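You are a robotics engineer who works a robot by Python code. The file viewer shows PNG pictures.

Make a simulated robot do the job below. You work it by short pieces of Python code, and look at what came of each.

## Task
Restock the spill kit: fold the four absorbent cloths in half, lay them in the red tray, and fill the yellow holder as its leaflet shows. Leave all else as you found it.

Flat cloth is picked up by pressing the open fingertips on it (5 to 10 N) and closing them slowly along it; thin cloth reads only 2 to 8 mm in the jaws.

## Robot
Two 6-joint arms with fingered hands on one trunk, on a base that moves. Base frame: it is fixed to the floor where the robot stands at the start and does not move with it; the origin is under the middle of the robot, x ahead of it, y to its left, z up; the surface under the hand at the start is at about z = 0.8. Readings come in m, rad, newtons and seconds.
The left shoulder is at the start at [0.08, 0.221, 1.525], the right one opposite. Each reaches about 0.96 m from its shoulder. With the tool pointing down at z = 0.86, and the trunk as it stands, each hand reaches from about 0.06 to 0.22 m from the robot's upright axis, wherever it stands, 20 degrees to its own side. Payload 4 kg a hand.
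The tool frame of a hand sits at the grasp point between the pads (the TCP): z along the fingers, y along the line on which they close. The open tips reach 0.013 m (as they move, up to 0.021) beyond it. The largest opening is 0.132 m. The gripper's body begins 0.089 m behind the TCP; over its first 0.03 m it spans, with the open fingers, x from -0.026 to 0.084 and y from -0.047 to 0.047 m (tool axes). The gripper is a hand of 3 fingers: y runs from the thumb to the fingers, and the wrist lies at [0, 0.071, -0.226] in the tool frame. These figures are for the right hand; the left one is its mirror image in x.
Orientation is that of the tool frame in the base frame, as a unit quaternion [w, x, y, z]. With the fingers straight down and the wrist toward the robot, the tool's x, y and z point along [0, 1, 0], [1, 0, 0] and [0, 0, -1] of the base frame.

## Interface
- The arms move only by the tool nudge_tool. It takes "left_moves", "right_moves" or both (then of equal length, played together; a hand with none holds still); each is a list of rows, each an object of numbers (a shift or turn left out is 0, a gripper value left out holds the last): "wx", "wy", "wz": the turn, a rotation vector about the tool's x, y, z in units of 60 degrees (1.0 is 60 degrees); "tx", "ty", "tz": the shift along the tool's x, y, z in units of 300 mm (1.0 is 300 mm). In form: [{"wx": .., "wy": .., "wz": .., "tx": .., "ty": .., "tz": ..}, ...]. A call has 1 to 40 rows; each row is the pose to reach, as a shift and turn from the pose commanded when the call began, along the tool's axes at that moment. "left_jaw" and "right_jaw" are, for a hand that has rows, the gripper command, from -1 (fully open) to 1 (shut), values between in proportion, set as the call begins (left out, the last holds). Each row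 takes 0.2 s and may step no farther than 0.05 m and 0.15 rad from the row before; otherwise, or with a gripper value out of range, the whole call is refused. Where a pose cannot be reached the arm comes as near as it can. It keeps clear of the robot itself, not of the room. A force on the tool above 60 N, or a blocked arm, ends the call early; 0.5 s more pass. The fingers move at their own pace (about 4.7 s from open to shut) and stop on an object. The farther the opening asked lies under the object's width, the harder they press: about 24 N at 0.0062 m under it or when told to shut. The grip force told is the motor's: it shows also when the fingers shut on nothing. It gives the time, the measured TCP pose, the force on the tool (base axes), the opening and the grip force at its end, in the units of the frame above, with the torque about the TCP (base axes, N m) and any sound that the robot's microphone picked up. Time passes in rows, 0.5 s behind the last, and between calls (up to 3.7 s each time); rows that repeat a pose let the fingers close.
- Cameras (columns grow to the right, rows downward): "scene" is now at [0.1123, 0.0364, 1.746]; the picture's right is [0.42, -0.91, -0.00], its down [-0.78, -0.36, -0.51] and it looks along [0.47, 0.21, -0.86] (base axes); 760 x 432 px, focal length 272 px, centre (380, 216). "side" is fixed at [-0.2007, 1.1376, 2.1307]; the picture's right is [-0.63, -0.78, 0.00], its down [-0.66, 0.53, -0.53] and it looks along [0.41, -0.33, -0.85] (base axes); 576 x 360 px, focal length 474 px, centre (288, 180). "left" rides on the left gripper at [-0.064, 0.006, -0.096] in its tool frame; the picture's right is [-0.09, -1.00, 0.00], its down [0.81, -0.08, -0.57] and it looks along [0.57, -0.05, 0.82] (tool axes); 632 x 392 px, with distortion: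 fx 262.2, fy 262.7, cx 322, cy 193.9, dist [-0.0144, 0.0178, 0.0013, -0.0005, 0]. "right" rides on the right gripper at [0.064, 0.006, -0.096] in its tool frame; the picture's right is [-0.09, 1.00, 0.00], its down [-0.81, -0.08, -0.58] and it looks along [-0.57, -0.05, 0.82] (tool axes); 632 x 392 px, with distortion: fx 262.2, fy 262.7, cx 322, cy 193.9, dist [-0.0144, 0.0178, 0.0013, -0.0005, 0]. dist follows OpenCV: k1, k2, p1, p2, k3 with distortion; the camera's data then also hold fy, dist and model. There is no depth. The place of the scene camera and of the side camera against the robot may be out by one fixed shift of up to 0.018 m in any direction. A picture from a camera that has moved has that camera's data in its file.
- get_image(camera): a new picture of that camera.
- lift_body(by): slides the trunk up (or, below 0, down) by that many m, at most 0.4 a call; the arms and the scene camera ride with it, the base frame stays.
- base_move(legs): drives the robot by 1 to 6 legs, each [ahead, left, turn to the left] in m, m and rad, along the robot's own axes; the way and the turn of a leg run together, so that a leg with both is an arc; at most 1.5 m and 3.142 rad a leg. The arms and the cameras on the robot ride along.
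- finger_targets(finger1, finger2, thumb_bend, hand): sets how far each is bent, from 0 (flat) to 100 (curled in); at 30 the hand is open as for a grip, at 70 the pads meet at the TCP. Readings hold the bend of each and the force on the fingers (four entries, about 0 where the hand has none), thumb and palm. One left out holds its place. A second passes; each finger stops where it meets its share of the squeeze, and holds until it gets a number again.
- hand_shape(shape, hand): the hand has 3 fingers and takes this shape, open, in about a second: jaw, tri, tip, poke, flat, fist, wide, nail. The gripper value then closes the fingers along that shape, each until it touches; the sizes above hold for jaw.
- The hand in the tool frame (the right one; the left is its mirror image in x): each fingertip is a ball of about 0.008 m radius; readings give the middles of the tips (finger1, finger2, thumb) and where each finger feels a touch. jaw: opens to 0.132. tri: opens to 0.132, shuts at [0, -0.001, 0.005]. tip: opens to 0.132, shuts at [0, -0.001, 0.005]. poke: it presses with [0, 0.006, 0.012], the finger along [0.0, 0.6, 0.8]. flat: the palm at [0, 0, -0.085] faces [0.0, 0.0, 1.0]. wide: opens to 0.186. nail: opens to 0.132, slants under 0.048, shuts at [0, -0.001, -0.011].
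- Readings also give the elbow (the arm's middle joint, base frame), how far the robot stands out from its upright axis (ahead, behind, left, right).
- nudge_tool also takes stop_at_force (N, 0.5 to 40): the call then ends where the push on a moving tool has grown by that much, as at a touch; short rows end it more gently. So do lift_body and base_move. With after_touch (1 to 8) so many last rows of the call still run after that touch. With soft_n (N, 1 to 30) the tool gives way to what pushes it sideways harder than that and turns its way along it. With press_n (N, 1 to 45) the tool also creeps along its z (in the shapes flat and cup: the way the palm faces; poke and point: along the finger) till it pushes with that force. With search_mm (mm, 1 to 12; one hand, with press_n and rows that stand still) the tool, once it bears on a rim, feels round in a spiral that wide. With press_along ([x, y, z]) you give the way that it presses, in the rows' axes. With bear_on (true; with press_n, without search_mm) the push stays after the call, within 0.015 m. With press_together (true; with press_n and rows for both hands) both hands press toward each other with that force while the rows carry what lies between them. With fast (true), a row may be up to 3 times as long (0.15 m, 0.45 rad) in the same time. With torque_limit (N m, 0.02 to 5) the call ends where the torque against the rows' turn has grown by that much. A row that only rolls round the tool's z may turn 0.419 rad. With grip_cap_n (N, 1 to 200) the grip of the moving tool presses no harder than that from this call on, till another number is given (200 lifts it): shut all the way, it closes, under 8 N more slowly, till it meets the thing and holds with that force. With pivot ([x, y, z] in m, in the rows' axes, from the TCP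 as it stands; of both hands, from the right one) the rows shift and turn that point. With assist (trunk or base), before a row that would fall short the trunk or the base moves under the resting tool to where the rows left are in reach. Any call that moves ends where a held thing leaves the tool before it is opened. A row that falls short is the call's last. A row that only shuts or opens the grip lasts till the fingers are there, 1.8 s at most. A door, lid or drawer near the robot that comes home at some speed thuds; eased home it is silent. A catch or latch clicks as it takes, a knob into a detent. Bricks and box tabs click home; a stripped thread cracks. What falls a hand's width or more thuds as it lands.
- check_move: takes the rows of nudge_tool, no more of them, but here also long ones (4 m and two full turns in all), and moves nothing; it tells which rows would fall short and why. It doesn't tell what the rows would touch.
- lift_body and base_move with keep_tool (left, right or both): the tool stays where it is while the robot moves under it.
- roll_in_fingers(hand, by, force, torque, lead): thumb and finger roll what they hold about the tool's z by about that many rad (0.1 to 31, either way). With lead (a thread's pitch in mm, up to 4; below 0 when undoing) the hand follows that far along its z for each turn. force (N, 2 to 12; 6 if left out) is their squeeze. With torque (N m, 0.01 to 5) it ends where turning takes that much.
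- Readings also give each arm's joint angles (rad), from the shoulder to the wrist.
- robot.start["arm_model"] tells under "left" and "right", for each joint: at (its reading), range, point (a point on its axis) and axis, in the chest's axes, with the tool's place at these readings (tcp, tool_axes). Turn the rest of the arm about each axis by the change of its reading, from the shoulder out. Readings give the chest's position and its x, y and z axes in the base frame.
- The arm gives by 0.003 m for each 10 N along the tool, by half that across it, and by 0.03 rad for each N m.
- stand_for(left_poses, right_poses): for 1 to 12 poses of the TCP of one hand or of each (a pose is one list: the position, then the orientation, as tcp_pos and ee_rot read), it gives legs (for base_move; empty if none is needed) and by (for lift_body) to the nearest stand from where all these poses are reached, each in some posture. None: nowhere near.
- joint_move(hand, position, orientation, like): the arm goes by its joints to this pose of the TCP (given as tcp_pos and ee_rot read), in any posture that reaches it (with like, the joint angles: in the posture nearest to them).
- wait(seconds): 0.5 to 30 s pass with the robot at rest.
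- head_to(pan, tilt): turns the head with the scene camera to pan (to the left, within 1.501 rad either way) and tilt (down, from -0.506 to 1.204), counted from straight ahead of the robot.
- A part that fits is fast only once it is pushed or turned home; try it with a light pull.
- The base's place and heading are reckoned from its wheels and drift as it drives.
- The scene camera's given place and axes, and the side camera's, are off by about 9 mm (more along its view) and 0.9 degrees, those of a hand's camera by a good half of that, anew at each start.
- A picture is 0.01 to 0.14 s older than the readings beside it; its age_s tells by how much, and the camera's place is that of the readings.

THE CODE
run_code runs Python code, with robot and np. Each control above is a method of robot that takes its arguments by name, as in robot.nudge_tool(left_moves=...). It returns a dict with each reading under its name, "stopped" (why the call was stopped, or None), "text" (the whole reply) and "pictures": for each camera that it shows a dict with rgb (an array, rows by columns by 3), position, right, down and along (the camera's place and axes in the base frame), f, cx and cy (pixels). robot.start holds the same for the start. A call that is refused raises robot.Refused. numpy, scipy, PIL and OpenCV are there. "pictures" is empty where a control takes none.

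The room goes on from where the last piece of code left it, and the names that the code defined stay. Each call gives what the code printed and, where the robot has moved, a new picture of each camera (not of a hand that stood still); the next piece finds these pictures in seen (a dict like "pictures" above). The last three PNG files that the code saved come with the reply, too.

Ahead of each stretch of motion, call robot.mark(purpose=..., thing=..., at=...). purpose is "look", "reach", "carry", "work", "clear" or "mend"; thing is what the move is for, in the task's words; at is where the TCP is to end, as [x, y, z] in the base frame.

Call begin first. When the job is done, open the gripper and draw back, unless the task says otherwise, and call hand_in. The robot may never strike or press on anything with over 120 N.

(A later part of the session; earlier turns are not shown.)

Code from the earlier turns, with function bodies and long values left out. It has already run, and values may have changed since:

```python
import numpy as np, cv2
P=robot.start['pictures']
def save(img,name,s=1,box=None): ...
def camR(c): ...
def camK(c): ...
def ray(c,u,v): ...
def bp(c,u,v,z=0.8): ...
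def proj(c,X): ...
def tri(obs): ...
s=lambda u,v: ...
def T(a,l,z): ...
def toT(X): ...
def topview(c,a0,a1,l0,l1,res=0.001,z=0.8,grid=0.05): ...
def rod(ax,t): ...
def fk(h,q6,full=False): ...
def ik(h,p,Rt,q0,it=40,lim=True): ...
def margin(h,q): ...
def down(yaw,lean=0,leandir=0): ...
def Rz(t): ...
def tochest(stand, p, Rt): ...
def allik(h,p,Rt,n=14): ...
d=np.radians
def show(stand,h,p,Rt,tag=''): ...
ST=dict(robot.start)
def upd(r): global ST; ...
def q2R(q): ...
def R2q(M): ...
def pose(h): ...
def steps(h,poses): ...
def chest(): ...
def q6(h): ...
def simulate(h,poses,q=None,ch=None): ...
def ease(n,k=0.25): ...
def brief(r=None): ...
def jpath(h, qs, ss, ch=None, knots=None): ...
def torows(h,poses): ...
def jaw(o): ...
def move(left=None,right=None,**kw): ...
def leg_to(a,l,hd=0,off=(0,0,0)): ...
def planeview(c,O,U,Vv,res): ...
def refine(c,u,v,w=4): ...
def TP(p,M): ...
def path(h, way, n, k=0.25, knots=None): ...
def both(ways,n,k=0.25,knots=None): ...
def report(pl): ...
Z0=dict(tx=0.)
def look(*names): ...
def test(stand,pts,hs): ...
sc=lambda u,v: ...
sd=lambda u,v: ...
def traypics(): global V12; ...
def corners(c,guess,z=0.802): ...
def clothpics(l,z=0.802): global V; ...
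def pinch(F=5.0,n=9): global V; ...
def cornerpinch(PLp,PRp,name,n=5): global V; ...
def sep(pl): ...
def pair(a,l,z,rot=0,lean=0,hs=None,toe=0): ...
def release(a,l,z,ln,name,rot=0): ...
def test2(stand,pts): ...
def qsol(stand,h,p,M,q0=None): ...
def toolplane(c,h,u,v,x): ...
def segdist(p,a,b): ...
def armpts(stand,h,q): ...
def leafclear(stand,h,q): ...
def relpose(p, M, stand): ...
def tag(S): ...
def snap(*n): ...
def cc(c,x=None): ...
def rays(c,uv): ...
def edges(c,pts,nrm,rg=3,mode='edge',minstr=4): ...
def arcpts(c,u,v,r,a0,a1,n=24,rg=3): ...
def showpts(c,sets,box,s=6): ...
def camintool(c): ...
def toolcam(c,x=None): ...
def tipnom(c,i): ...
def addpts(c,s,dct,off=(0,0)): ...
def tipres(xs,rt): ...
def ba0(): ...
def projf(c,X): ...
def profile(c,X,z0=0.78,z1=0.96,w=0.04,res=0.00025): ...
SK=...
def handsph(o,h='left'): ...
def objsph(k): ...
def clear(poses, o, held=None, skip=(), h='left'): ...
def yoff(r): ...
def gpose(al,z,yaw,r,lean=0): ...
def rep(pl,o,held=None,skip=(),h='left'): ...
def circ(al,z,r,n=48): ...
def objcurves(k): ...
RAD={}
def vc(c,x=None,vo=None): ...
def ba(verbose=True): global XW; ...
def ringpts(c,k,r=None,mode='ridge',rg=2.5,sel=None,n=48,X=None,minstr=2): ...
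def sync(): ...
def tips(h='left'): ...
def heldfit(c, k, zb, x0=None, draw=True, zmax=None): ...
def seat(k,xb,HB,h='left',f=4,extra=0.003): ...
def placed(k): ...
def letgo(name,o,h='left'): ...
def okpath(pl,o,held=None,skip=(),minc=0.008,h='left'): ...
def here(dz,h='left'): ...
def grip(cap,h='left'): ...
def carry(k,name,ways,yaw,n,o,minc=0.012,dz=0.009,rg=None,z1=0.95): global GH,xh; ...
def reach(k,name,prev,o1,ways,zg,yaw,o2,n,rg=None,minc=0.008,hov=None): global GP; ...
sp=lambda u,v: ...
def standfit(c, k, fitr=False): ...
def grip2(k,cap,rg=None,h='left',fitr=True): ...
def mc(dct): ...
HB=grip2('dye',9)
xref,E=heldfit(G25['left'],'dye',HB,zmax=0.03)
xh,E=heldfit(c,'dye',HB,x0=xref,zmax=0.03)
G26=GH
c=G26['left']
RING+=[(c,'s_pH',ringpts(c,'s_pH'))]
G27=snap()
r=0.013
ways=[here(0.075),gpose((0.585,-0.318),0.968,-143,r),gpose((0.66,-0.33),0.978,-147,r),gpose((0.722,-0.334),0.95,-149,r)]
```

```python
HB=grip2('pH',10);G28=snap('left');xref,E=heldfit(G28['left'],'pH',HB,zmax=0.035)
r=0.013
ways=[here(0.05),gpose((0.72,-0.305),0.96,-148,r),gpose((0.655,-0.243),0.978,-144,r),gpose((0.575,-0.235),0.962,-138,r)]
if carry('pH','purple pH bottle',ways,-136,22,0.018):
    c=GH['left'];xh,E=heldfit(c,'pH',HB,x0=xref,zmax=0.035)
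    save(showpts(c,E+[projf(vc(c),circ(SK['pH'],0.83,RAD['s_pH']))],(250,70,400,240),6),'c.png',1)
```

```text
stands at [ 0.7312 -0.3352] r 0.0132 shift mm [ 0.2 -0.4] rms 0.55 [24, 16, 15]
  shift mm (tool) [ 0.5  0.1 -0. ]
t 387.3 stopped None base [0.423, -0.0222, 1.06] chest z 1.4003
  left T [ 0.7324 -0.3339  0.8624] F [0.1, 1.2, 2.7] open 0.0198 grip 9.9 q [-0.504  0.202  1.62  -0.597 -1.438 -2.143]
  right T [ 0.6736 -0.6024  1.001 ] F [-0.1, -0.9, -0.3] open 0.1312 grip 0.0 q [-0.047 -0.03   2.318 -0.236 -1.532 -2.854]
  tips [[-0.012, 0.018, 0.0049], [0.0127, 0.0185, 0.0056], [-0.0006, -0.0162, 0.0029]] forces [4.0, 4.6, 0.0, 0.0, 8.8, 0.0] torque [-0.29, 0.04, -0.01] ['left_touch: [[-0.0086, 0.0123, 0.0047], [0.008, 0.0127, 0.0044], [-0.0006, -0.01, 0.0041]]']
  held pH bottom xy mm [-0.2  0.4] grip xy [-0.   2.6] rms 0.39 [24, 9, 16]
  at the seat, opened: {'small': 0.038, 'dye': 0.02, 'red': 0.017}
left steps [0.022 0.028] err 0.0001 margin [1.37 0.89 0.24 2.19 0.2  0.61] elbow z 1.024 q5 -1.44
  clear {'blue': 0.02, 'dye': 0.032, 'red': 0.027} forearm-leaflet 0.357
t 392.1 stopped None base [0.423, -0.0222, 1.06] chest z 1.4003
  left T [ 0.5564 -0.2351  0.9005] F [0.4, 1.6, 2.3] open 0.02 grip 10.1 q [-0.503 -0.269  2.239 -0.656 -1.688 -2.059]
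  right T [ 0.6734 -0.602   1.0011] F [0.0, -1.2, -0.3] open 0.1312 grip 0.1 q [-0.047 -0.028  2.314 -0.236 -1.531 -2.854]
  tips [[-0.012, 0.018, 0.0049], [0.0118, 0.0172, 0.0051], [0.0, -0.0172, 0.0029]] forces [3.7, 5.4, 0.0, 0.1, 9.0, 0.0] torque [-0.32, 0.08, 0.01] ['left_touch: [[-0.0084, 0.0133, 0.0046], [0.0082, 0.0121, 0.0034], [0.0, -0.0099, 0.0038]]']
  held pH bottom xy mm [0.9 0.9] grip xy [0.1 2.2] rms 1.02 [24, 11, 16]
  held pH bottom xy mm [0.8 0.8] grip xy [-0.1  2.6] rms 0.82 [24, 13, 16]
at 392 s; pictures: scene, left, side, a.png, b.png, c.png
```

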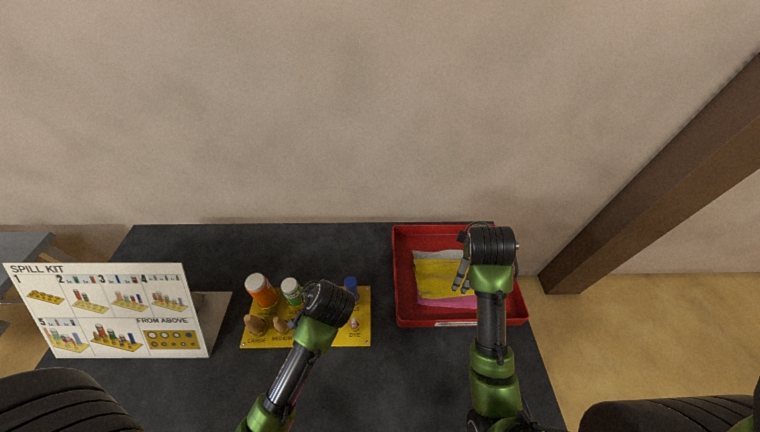

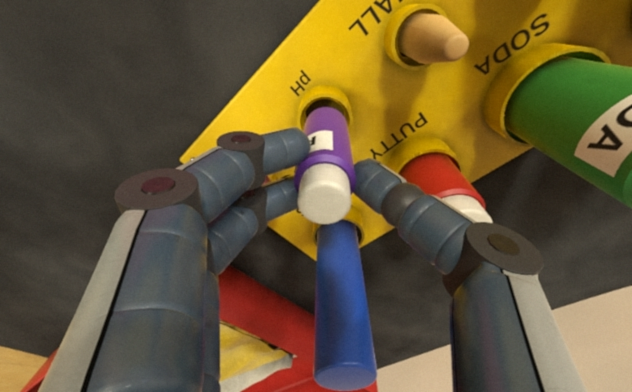

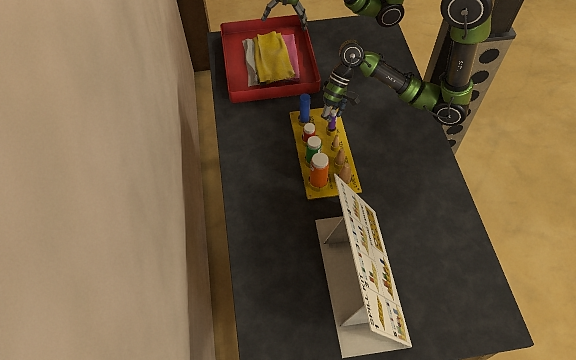

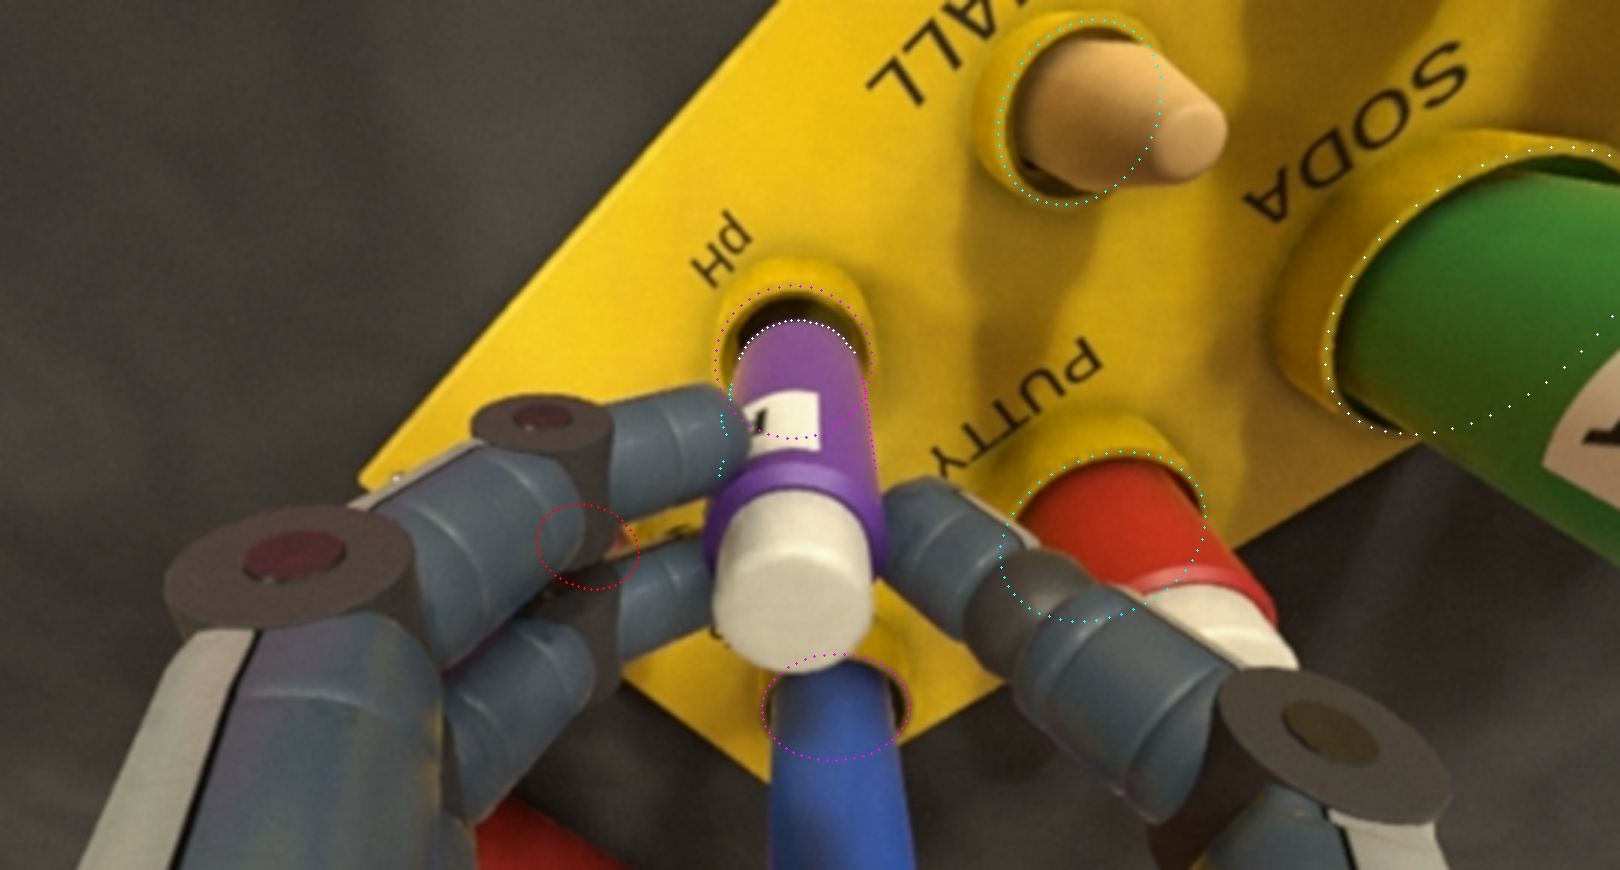

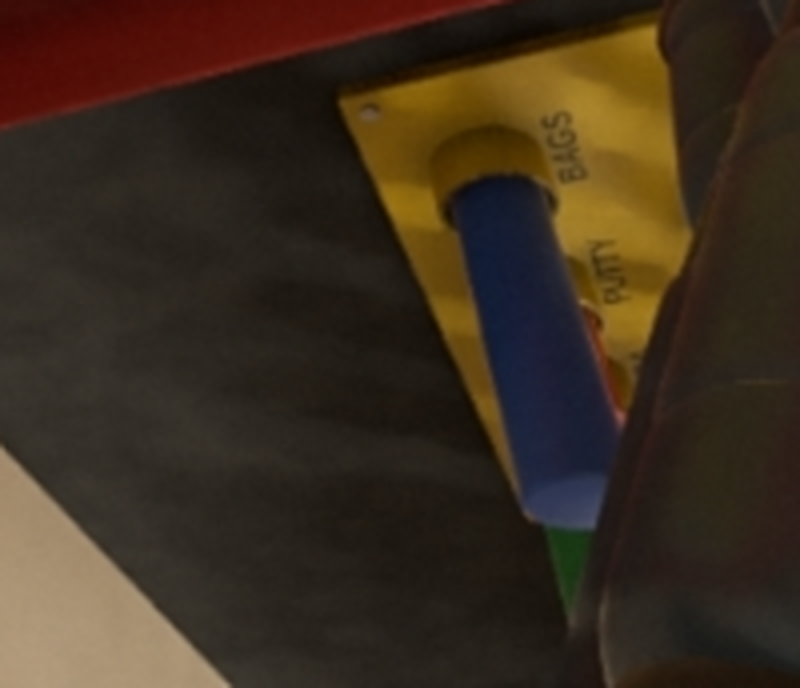

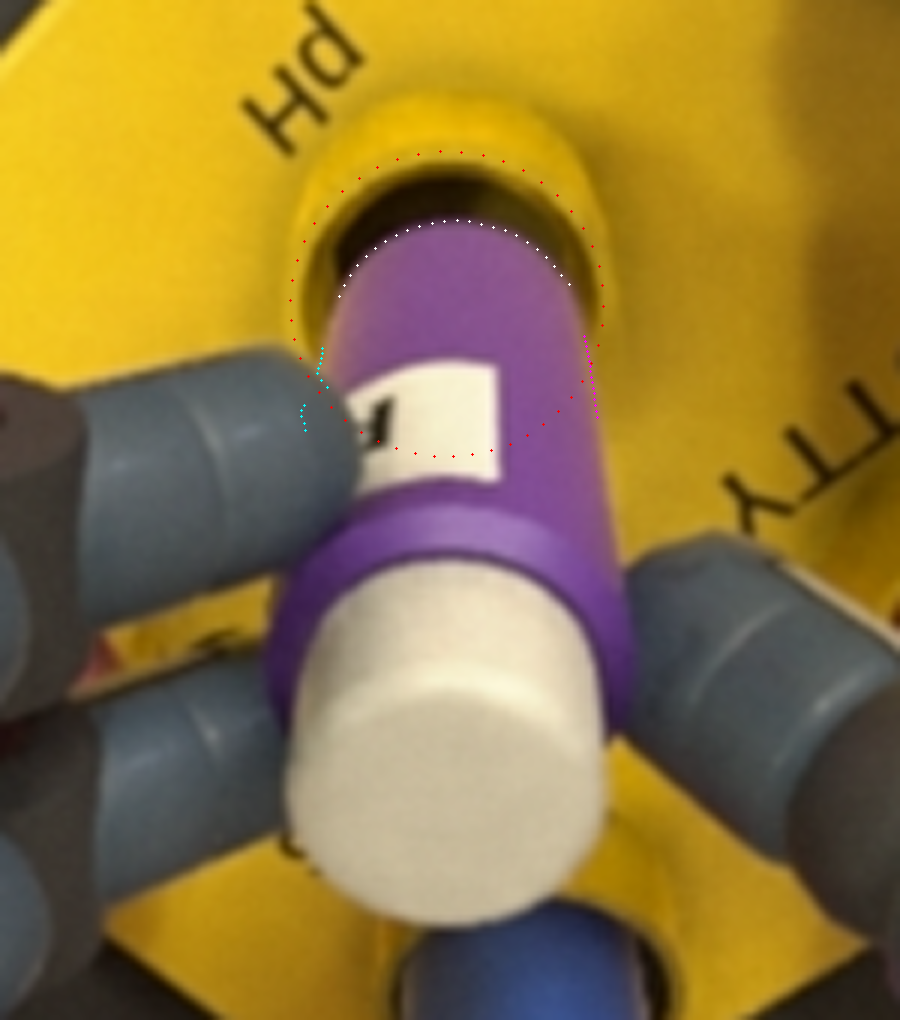

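```python
seat('pH',np.array([0.0004,0.0011]),HB,f=3.5)
p1,R1=pose('left');zb=(p1+R1@np.array([0,0,HB]))[2]
if zb<0.811:
    placed('pH')
    pl=path('left',[here(0.06),TP((0.545,-0.232,0.975),down(d(-140),d(10)))],10,k=0.35)
    if okpath(pl,0.04,minc=0.004):
        letgo('purple pH bottle',0.039)
        robot.mark(purpose='clear',thing='yellow holder',at=pl[-1][0].tolist())
        move(left=pl,left_jaw=jaw(0.05));brief()
F1=snap();save(F1['left']['rgb'],'a.png',2);save(F1['side']['rgb'],'b.png',6,(205,0,385,215));save(F1['right']['rgb'],'c.png',2)
```

```text
bottom at [ 0.5557 -0.2365  0.8391] correction mm [-0.3 -0.4  0. ]
t 394.5 stopped stopped in row 8 (left hand): the force on the tool changed by as much as was asked; the commanded pose now lies on the row's line, as far along as the tool got base [0.423, -0.0222, 1.06] chest z 1.4003
  left T [ 0.5564 -0.2359  0.8692] F [0.4, 2.1, 2.2] open 0.0204 grip 10.1 q [-0.506 -0.29   2.162 -0.653 -1.611 -1.997]
  right T [ 0.6734 -0.602   1.001 ] F [-0.1, -0.9, -0.2] open 0.1312 grip 0.0 q [-0.047 -0.028  2.314 -0.236 -1.531 -2.854]
  tips [[-0.0114, 0.0163, 0.0053], [0.0119, 0.0168, 0.0037], [0.0, -0.0172, 0.0029]] forces [3.9, 5.7, 0.0, 0.0, 9.4, 0.0] torque [-0.4, 0.1, -0.01] ['left_touch: [[-0.0083, 0.0118, 0.0056], [0.008, 0.0118, 0.0044], [-0.0004, -0.01, 0.0041]]']
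  bottom z now 0.8078
left steps [0.015 0.063] err 0.0001 margin [1.29 0.82 0.09 2.11 0.24 0.86] elbow z 1.027 q5 -1.62
  clear {'pH': 0.008, 'small': 0.039, 'dye': 0.02, 'red': 0.018} forearm-leaflet 0.373
t 395.8 opening 0.0396
t 398.2 stopped None base [0.423, -0.0222, 1.06] chest z 1.4003
  left T [ 0.5453 -0.2318  0.9748] F [0.8, 2.6, 2.2] open 0.0508 grip 0.1 q [-0.597 -0.344  2.487 -0.763 -1.688 -2.093]
  right T [ 0.6737 -0.602   1.001 ] F [0.1, -0.7, -0.5] open 0.1312 grip 0.0 q [-0.047 -0.028  2.314 -0.236 -1.531 -2.854]
at 398 s; pictures: scene, left, side, a.png, b.png, c.png
```

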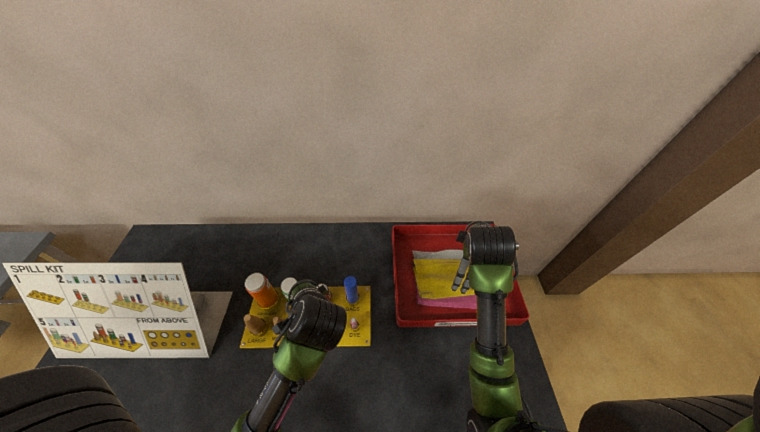

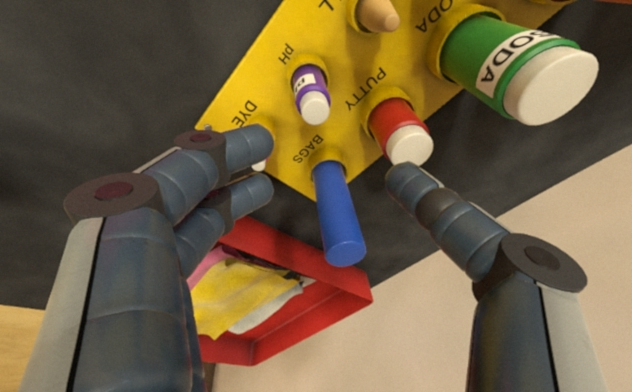

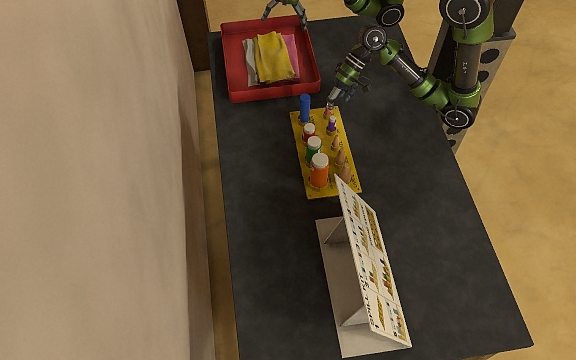

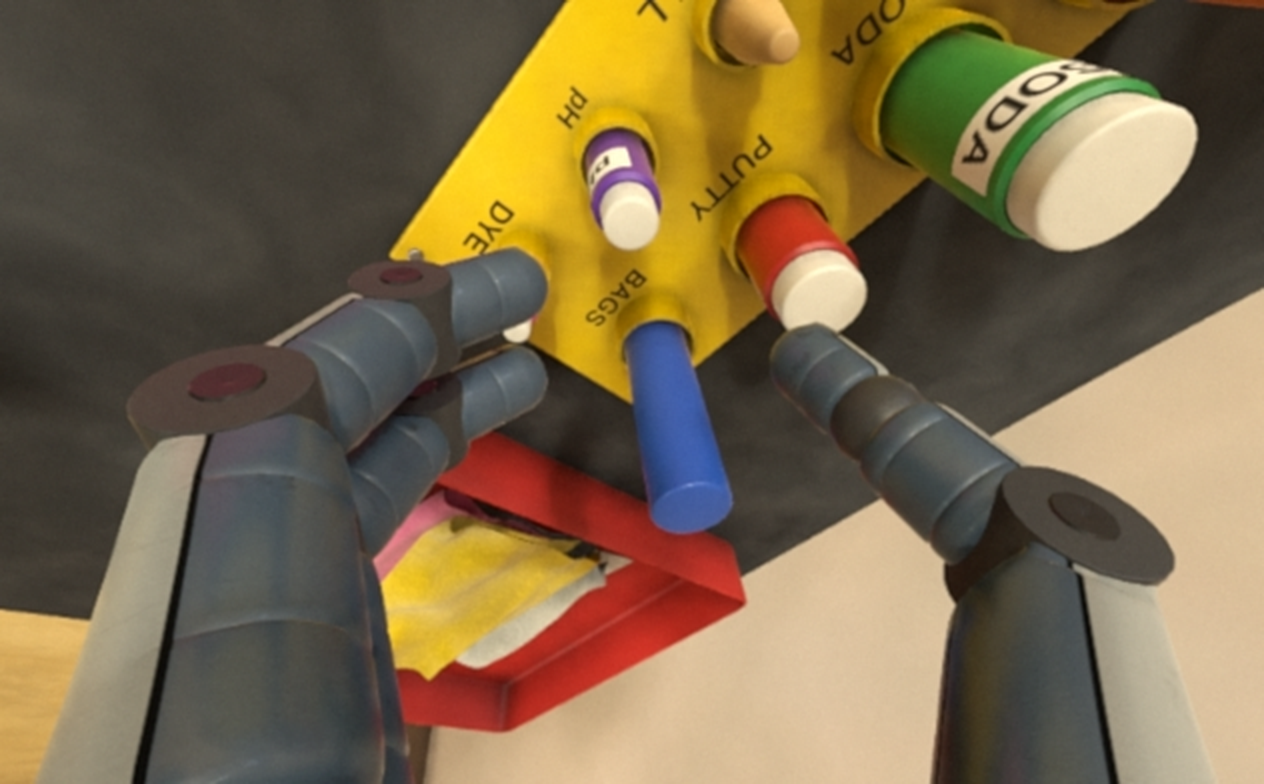

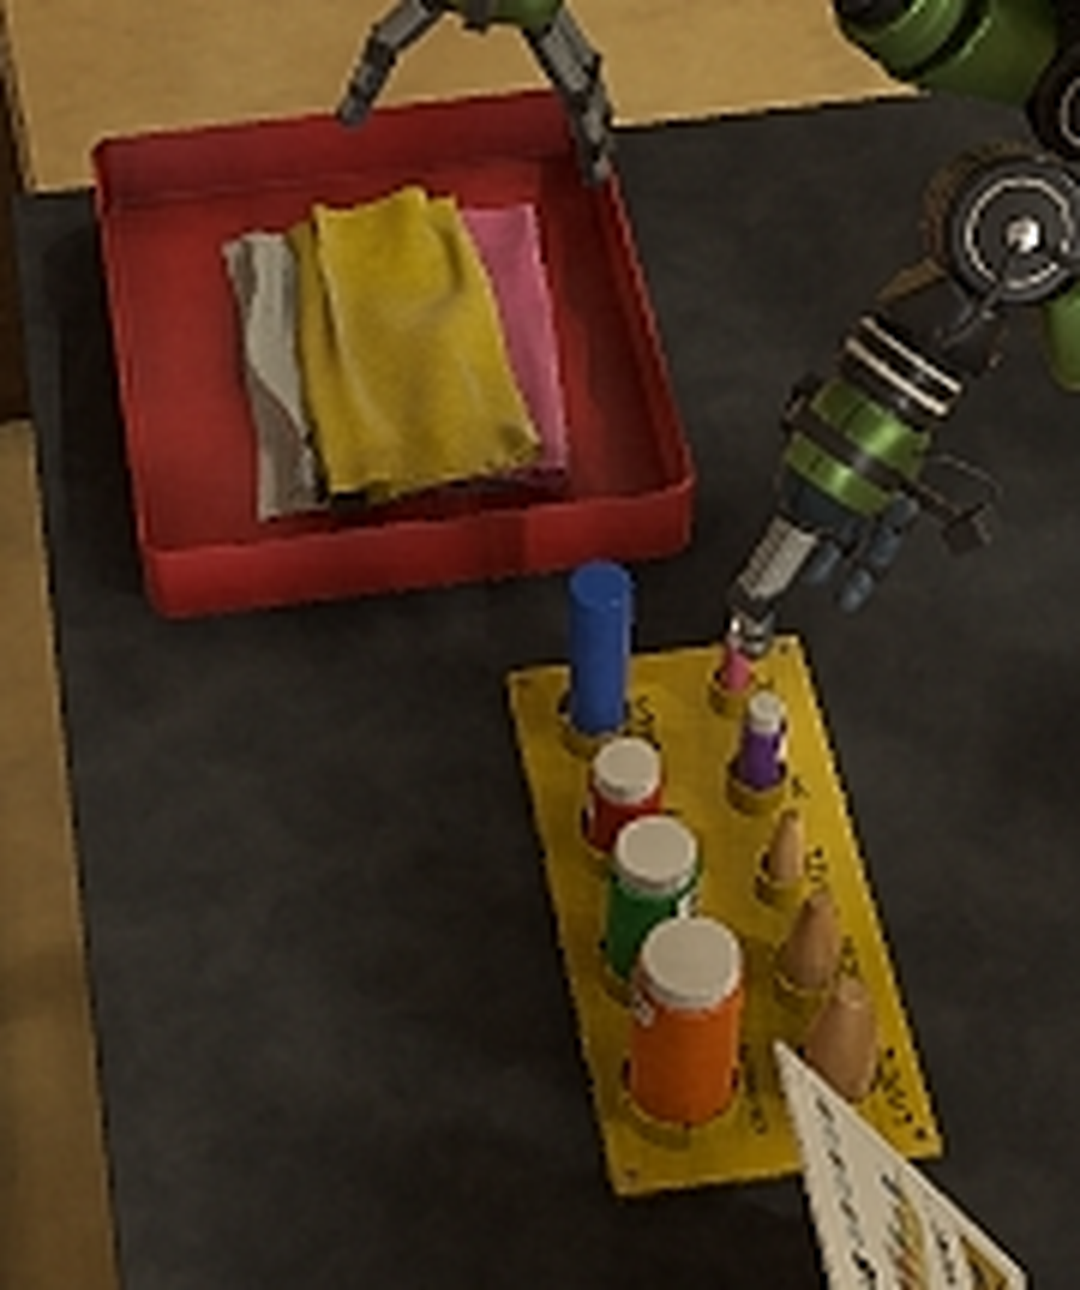

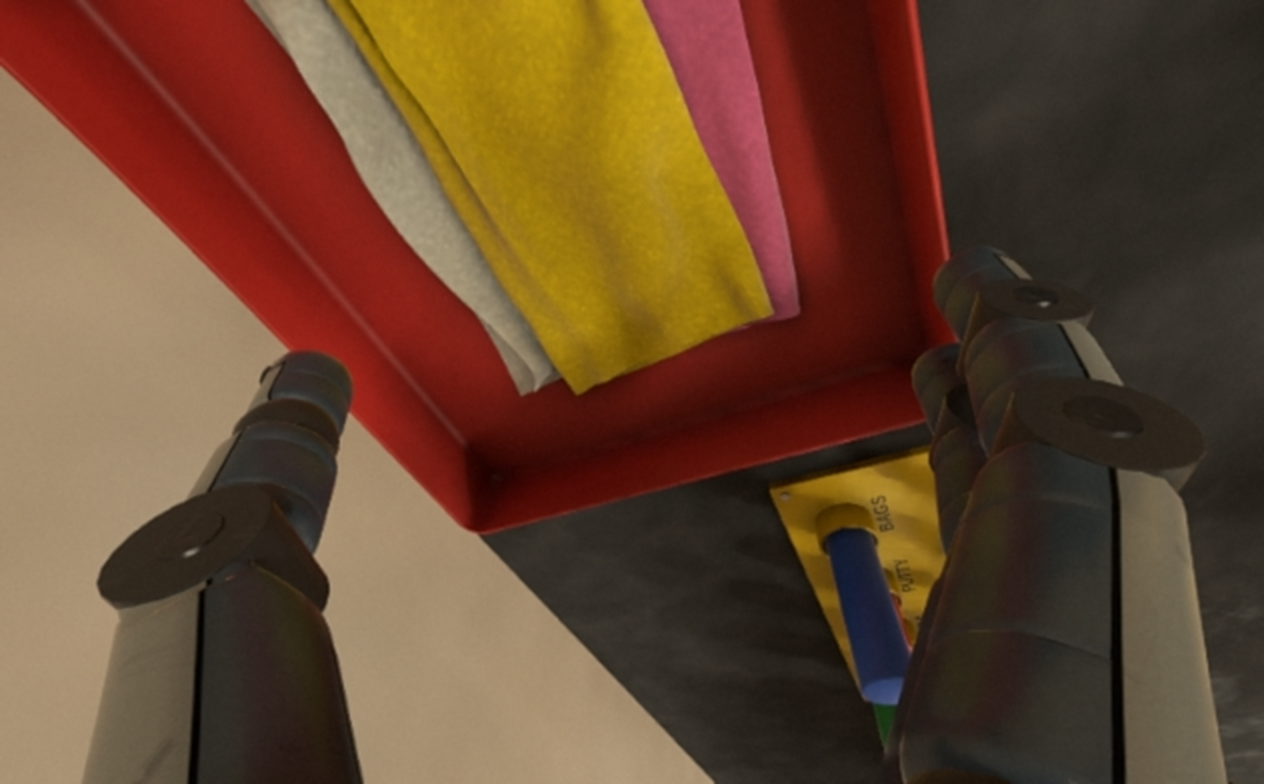

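```python
print(clear([pose('left')],0.132))
p,M=pose('left');x,y,th=ST['robot x, y, heading']
robot.mark(purpose='clear',thing='spill kit',at=(p-0.27*np.array([np.cos(th),np.sin(th),0])).tolist())
upd(robot.nudge_tool(left_moves=[Z0],left_jaw=-1))
upd(robot.base_move(legs=[[-0.27,0,0]]));brief()
F2=snap()
save(F2['scene']['rgb'],'a.png',4,(80,150,520,310))
save(np.hstack([P['side']['rgb'],F2['side']['rgb']]),'b.png',1.5)
save(np.hstack([F2['left']['rgb'],F2['right']['rgb']]),'c.png',1.3)
```

```text
{}
t 402.1 stopped None base [0.2894, -0.2622, 1.067] chest z 1.4003
  left T [ 0.2696 -0.2328  0.9746] F [0.2, 2.7, 3.2] open 0.1316 grip 0.1 q [-0.595 -0.344  2.485 -0.763 -1.688 -2.093]
  right T [ 0.3992 -0.6026  1.0007] F [-0.3, -0.5, -0.3] open 0.1312 grip 0.0 q [-0.047 -0.028  2.314 -0.236 -1.531 -2.854]
at 402 s; pictures: scene, right, left, side, a.png, b.png, c.png
```

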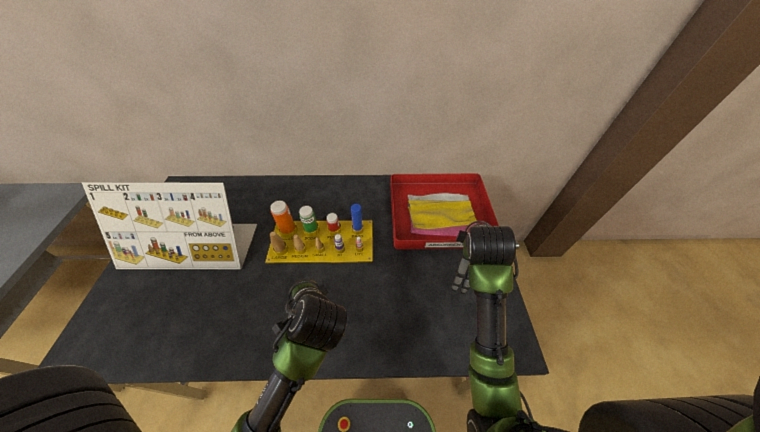

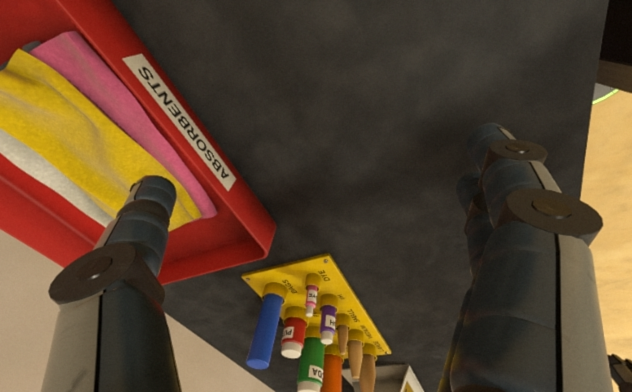

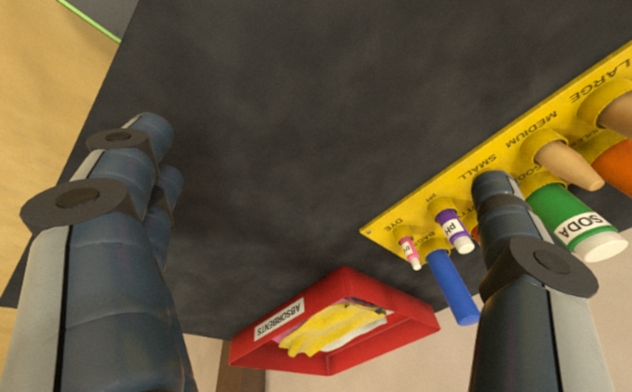

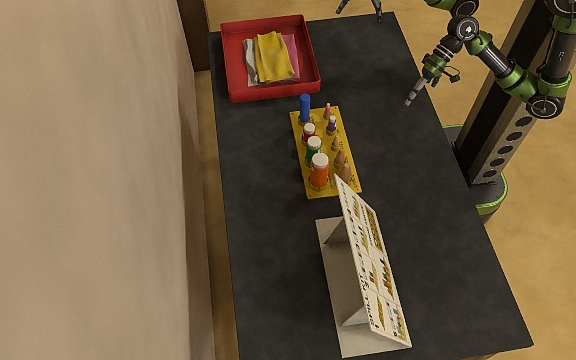

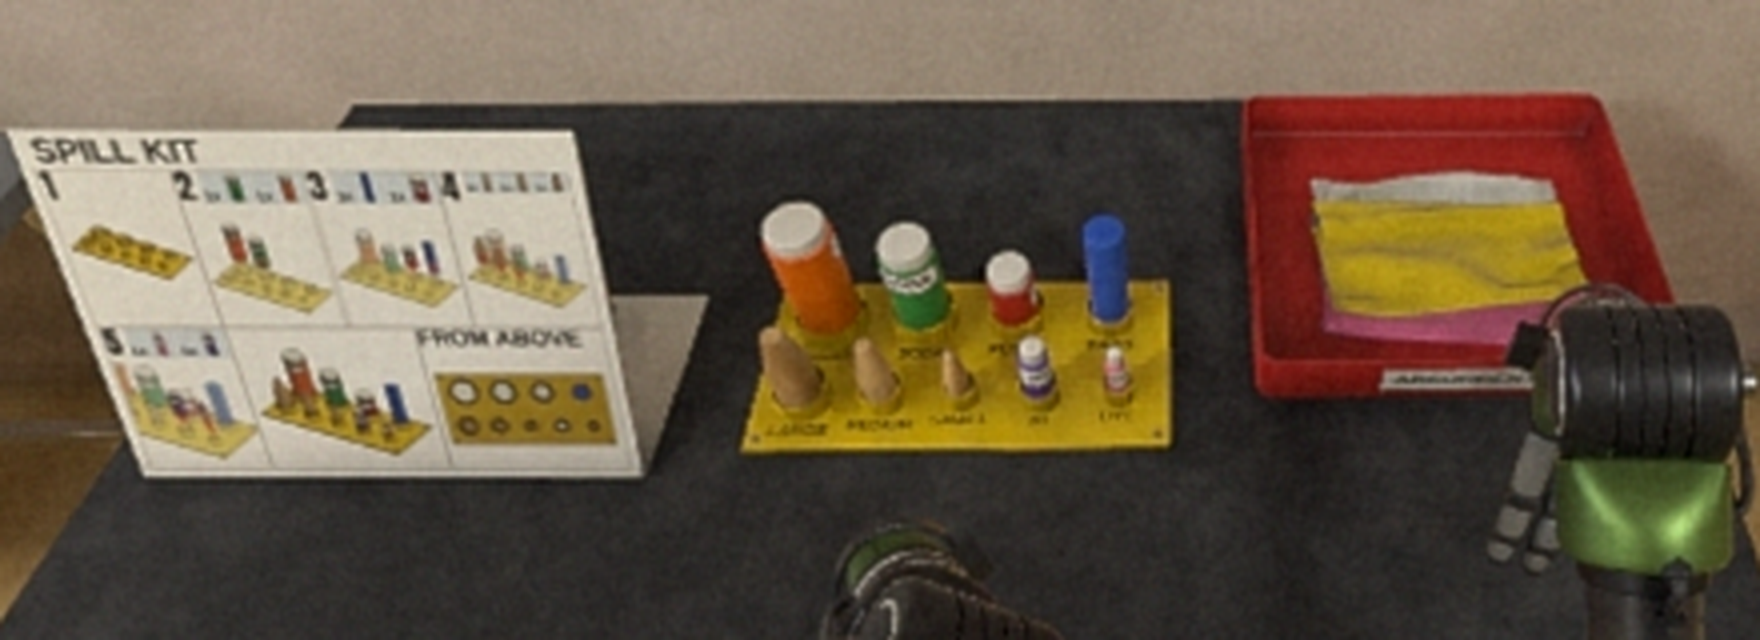

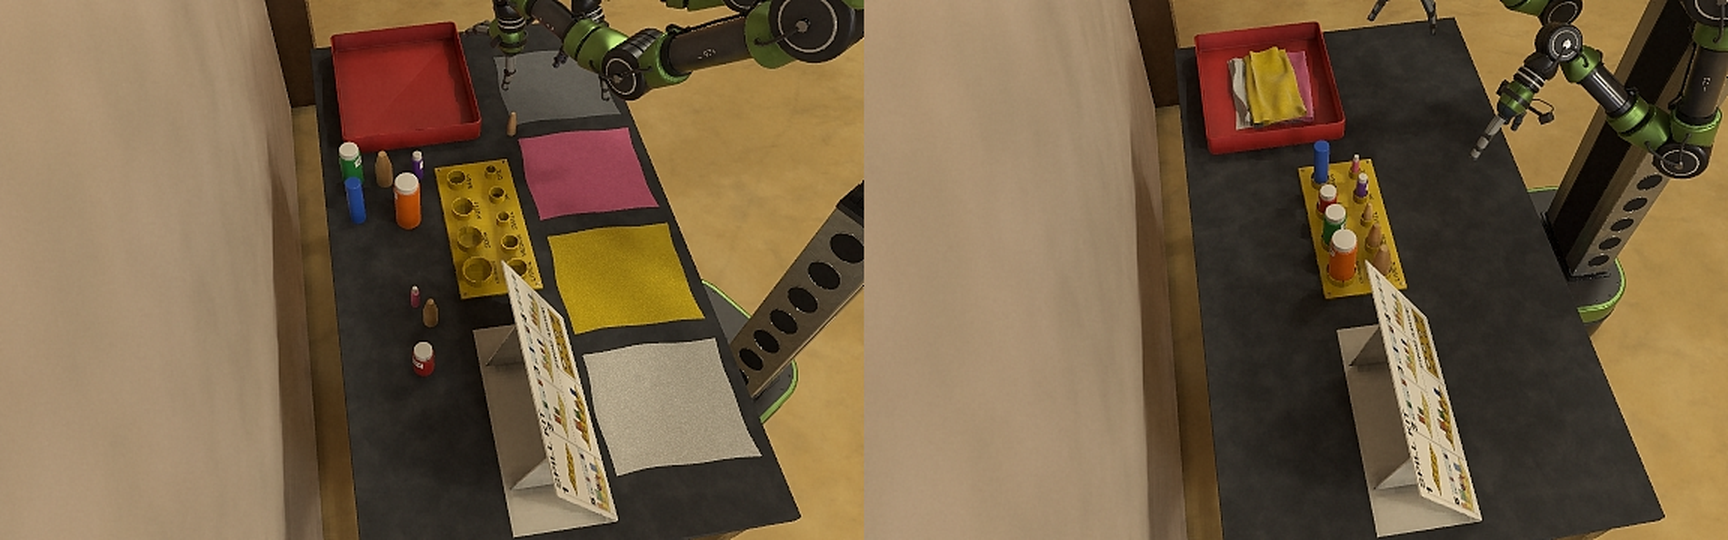

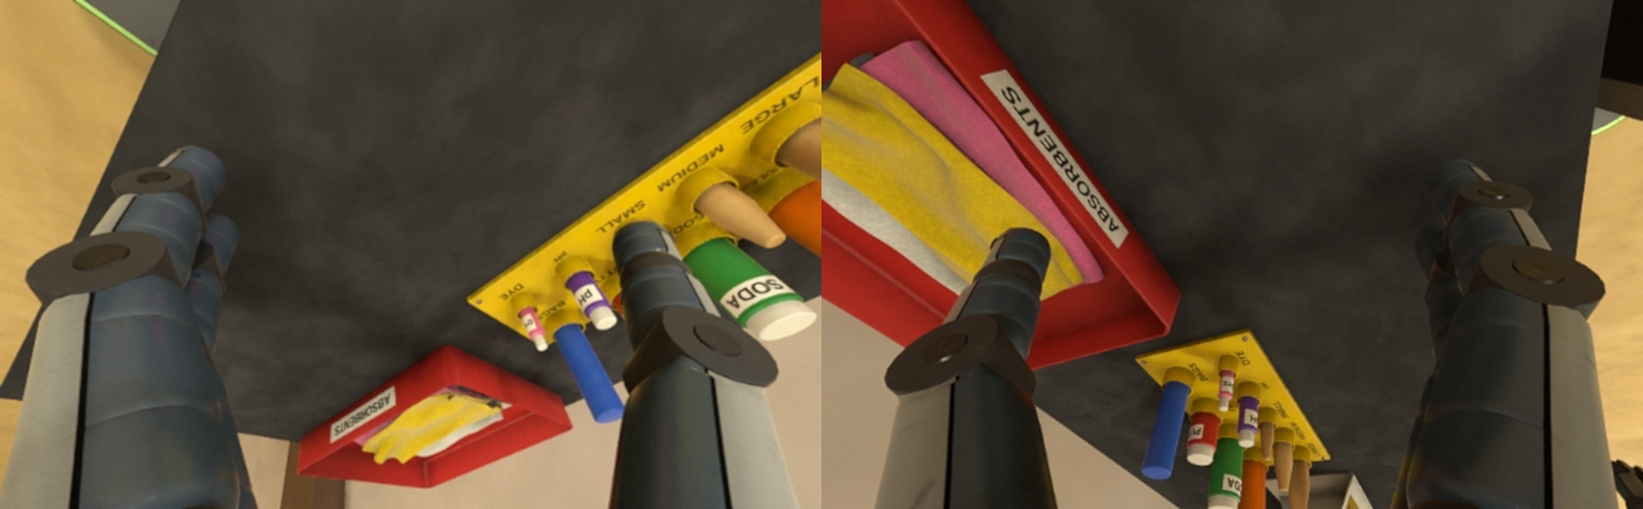

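Request:
hand_in()

```text
Handed in.
```

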